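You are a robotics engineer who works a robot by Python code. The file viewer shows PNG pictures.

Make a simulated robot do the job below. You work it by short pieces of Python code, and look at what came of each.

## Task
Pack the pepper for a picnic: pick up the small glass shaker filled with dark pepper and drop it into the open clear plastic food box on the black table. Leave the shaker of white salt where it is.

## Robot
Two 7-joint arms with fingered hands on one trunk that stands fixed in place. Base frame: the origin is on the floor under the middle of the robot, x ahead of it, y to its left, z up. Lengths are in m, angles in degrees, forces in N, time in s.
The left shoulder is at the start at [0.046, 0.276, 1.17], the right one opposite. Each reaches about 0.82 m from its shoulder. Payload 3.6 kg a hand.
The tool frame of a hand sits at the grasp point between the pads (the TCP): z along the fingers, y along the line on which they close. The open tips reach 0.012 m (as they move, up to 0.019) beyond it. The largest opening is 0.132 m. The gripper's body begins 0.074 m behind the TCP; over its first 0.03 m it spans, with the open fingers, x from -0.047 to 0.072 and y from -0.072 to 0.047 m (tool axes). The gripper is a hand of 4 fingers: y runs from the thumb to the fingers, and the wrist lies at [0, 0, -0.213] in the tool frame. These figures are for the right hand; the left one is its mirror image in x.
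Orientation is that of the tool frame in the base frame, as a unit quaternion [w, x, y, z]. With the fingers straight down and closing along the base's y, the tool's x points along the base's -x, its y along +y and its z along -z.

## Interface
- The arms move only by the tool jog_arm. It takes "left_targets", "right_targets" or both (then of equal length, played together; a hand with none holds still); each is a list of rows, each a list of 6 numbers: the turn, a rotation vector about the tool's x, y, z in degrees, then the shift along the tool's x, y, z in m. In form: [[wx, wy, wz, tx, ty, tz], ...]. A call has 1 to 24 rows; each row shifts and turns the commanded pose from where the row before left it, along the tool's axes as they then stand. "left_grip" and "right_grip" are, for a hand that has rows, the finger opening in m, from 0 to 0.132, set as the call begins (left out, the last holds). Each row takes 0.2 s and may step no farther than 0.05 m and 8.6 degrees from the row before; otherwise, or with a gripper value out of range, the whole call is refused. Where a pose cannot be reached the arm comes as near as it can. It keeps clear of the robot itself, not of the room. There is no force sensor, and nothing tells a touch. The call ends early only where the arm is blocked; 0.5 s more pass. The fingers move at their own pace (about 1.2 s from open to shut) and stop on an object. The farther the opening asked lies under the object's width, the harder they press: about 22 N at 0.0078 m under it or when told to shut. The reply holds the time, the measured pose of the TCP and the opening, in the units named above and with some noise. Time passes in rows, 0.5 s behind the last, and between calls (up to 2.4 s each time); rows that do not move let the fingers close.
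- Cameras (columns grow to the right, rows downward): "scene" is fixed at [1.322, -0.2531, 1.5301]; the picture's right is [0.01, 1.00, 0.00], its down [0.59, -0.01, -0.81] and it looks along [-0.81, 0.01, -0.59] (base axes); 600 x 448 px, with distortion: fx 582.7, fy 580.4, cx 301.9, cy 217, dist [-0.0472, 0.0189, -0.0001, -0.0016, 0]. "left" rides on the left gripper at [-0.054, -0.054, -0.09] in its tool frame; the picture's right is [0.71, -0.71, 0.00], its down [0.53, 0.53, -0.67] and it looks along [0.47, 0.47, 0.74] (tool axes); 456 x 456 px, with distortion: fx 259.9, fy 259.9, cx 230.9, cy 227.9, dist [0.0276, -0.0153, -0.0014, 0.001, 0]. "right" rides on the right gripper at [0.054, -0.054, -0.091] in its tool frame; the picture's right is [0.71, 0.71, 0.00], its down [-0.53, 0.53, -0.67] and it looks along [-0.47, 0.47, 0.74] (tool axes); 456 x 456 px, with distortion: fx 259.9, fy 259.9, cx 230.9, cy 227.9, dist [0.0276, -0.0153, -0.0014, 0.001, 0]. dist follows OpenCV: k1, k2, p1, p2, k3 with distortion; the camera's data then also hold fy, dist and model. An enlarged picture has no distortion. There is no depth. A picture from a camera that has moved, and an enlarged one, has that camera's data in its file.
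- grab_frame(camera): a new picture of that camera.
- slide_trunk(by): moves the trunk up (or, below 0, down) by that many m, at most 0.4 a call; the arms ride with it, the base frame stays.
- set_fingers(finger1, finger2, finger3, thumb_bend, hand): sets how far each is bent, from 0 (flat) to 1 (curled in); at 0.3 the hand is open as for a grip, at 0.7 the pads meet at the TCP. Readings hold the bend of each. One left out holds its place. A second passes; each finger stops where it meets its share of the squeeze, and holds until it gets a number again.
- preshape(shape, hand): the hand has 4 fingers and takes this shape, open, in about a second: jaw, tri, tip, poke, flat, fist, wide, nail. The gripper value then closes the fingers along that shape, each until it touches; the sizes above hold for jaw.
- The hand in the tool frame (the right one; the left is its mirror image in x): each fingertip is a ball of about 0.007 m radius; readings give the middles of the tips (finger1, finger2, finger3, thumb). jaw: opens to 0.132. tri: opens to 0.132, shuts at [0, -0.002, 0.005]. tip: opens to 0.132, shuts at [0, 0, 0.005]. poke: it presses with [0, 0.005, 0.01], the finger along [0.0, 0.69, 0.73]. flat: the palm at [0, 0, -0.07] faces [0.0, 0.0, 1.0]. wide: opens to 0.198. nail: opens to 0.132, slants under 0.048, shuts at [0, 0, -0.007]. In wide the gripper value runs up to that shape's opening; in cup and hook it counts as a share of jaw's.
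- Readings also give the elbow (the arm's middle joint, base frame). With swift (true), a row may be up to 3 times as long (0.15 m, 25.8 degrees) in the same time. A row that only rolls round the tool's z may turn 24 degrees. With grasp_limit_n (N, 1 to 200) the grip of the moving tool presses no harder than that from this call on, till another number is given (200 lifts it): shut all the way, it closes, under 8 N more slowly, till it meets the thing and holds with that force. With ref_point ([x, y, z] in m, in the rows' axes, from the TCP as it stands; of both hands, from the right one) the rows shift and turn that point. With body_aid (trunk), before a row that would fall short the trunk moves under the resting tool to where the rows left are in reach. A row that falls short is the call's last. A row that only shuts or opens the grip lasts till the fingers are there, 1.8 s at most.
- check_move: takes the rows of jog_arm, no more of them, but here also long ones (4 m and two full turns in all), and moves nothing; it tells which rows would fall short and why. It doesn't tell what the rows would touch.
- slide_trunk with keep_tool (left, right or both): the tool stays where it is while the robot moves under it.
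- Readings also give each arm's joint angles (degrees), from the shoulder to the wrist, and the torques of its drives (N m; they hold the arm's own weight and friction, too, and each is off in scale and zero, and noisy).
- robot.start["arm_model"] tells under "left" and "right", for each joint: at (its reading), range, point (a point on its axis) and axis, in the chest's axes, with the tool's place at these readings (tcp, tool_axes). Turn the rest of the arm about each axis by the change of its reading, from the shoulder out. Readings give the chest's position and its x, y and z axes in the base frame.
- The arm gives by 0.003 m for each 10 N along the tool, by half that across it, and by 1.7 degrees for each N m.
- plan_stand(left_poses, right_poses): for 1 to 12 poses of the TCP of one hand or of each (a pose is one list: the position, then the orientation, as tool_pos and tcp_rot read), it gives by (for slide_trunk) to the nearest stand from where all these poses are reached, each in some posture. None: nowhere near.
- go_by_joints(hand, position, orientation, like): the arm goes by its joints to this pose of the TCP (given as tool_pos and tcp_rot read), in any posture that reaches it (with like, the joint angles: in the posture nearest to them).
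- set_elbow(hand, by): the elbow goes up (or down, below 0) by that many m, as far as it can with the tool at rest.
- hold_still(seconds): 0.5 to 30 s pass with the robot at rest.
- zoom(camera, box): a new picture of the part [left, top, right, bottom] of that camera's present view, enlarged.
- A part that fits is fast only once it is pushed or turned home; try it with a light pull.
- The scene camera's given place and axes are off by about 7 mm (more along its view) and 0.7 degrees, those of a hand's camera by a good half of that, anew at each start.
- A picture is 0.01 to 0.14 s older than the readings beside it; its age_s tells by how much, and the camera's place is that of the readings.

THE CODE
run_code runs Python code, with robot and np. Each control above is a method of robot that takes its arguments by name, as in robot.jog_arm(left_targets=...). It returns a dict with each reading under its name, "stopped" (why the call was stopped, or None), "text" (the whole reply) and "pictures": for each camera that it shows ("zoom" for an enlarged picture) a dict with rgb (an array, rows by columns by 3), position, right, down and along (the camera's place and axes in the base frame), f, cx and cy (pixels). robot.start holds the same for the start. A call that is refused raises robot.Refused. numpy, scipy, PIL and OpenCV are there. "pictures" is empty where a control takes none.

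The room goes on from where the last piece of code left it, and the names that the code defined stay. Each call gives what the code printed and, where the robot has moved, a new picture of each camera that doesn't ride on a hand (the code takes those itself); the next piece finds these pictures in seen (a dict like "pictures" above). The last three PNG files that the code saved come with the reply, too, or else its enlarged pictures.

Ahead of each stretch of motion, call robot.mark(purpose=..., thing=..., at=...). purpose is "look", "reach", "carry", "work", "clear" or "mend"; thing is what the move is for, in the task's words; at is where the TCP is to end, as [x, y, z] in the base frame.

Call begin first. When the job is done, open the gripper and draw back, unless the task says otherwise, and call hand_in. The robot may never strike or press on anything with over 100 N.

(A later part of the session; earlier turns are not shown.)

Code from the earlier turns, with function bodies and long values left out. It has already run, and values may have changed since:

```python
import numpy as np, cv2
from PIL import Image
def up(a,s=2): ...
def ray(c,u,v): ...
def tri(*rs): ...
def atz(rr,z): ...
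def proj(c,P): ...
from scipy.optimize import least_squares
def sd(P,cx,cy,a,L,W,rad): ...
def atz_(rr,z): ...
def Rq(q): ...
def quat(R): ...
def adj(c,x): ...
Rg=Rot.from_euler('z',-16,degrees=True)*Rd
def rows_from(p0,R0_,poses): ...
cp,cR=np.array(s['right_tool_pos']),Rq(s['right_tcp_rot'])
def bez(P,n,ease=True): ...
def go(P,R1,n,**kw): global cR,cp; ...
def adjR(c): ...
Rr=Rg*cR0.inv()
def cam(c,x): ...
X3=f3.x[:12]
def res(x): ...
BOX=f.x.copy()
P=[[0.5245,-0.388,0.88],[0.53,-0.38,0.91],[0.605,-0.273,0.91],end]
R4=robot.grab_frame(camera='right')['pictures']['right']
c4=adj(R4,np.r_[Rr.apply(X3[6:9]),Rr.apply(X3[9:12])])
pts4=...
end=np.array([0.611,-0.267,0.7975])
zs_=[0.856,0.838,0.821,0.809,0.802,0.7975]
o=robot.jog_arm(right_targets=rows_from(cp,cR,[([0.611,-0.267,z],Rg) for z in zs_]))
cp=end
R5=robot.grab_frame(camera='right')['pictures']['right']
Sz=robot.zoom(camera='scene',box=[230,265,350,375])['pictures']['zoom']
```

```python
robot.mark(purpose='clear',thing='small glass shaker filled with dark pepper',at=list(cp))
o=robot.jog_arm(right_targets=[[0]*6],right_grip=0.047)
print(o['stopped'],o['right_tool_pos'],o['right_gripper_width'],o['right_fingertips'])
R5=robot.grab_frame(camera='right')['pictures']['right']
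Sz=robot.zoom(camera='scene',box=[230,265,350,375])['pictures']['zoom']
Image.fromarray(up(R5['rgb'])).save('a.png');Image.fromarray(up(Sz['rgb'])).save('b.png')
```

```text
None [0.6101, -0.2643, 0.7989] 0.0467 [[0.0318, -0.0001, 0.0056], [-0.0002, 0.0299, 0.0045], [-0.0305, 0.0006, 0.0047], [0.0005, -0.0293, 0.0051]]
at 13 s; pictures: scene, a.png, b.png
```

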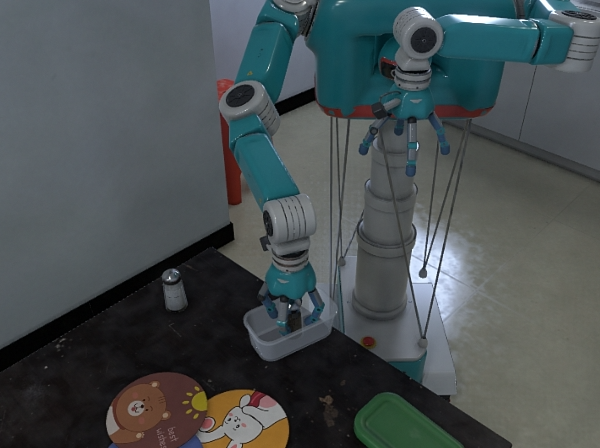

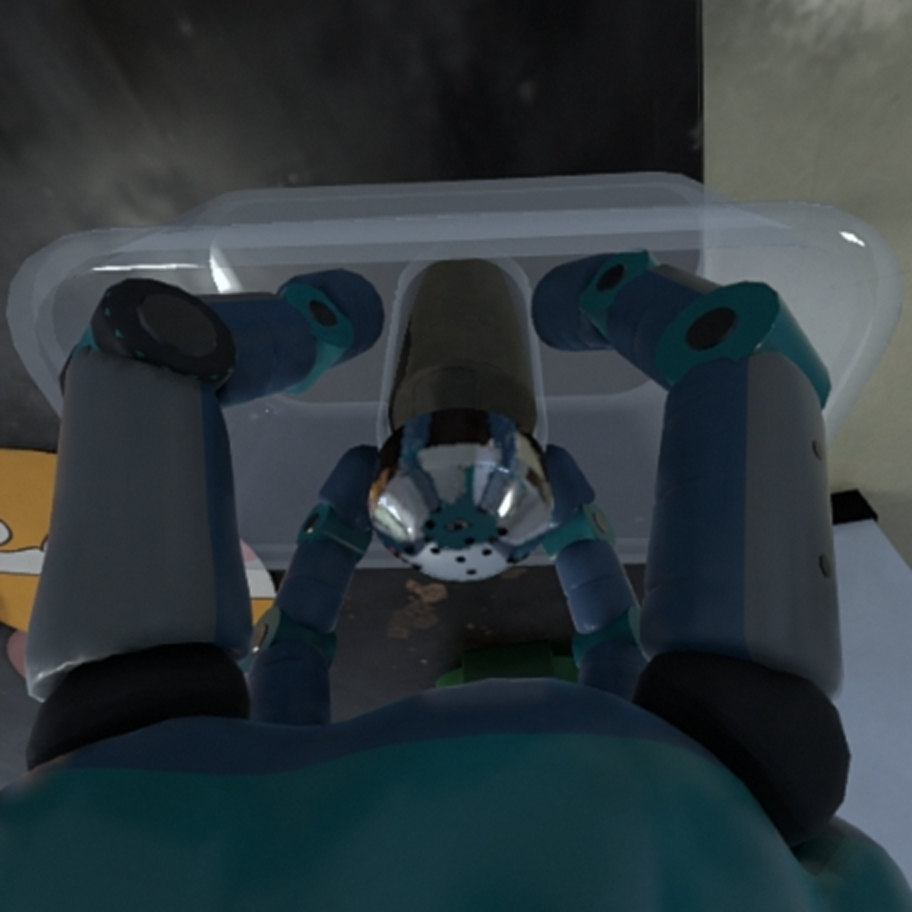

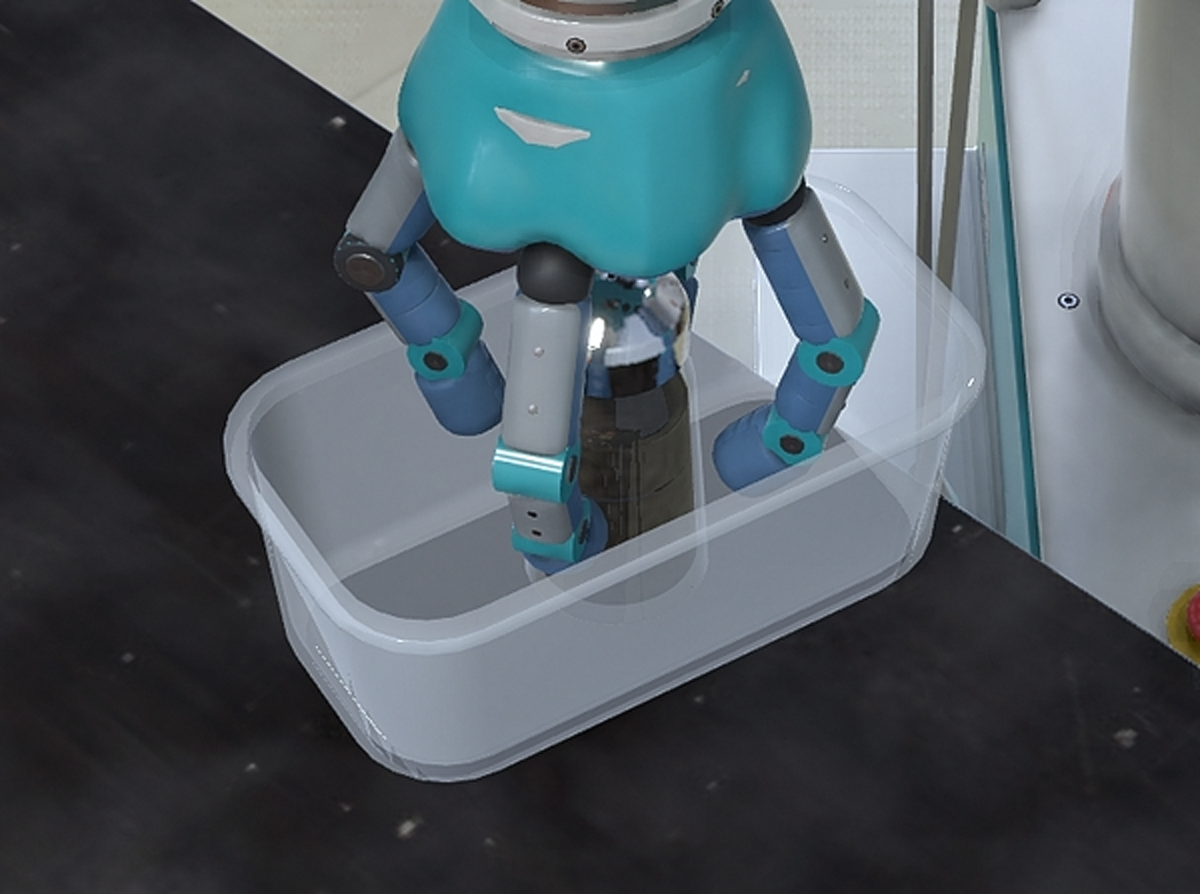

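```python
robot.mark(purpose='clear',thing='small glass shaker filled with dark pepper',at=[0.57,-0.285,0.97])
ps=[[0.611,-0.267,0.806],[0.6095,-0.267,0.82],[0.609,-0.267,0.84],[0.609,-0.267,0.865]]
o=robot.jog_arm(right_targets=rows_from(cp,cR,[(q,Rg) for q in ps])); cp=np.array(ps[-1])
print(o['stopped'],o['right_tool_pos'],o['right_gripper_width'])
if o['stopped'] is None:
    o=go([[0.605,-0.269,0.93],[0.57,-0.285,0.97]],Rg,5,right_grip=0.132)
R6=robot.grab_frame(camera='right')['pictures']['right']
Sz=robot.zoom(camera='scene',box=[150,240,350,390])['pictures']['zoom']
Image.fromarray(up(R6['rgb'])).save('a.png');Image.fromarray(up(Sz['rgb'])).save('b.png')
```

```text
None [0.6085, -0.2673, 0.8687] 0.0465
None [0.5687, -0.2844, 0.9715] [0.002, 0.138, 0.99, 0.0] 0.1314 [70.8, 45.3, -46.6, 70.9, 74.8, -103.6, -39.4] [15.04, 5.72, 4.56, 1.36, 0.01, 0.01, -0.04]
at 15 s; pictures: scene, a.png, b.png
```

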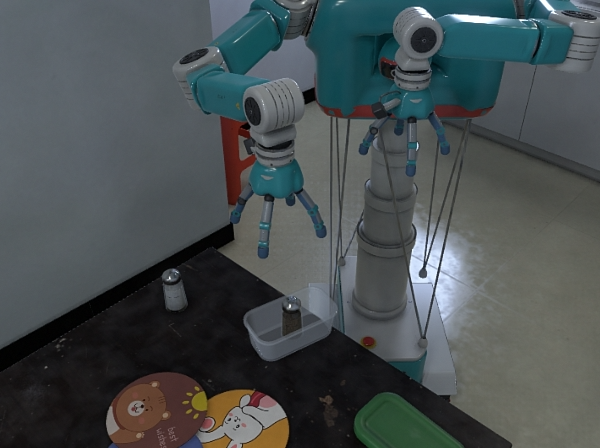

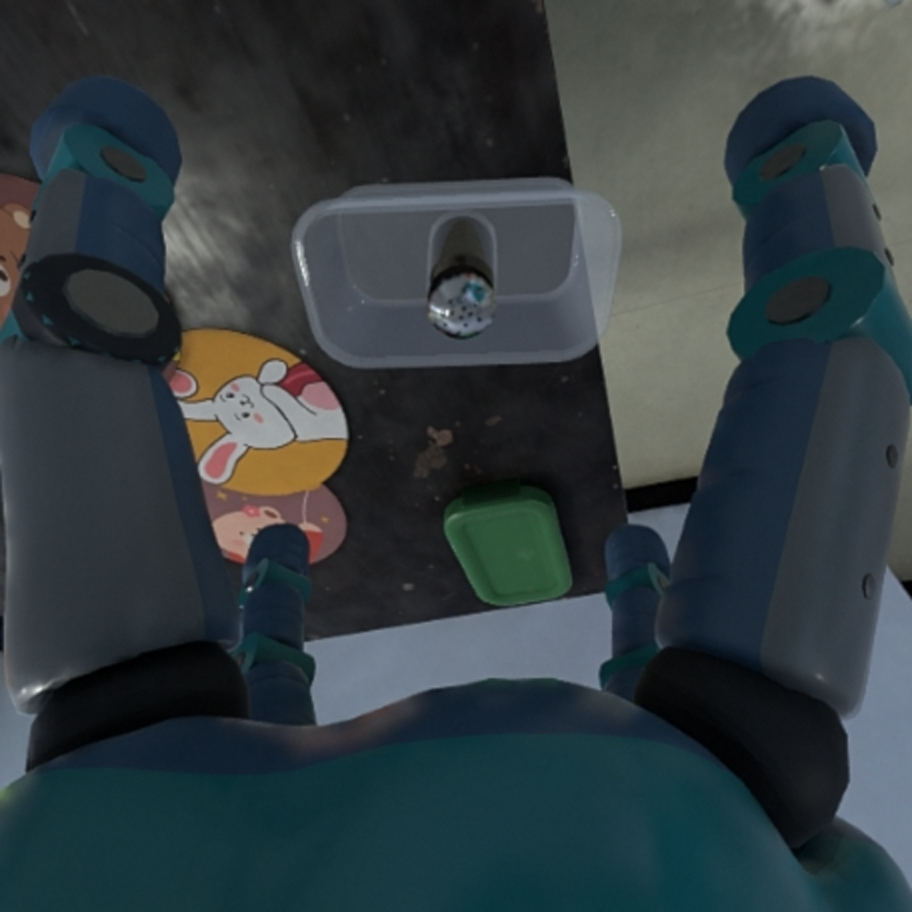

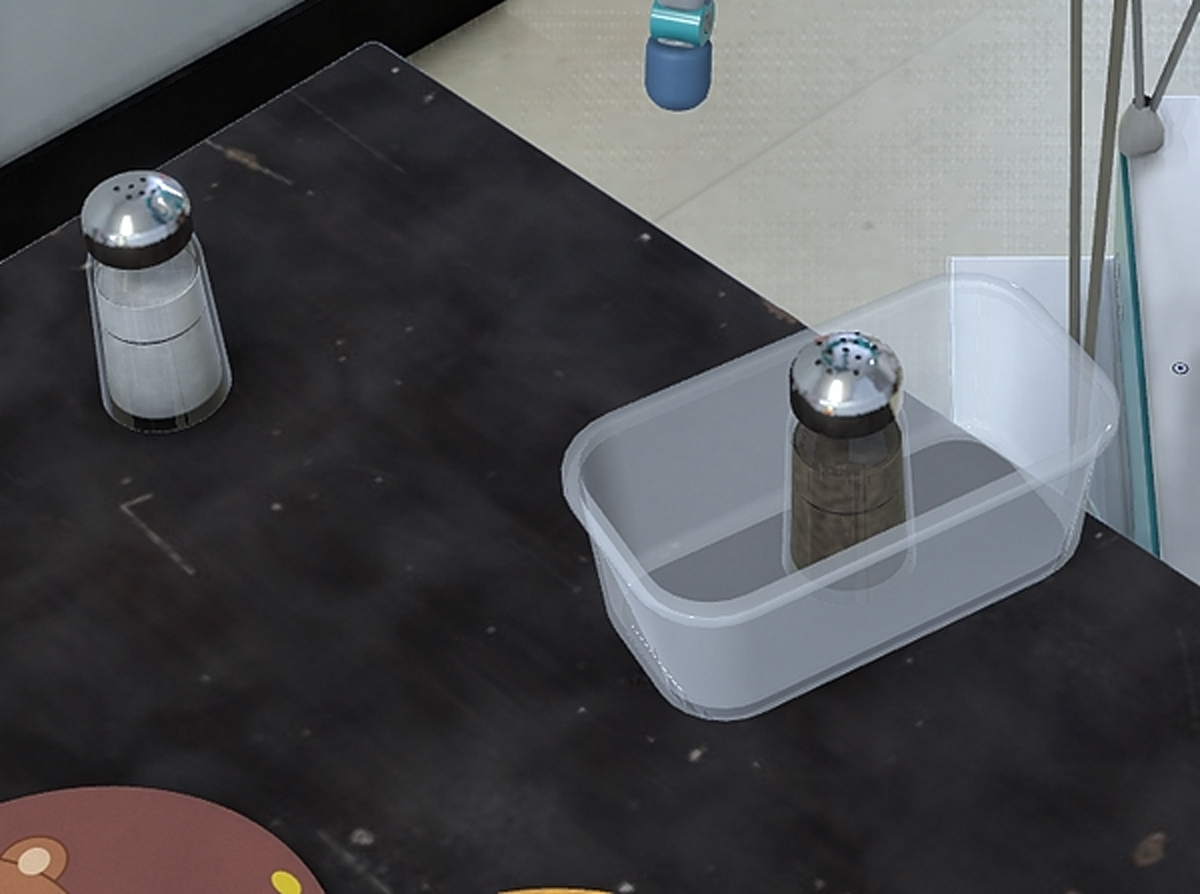

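Request:
hand_in()

```text
Handed in.
```

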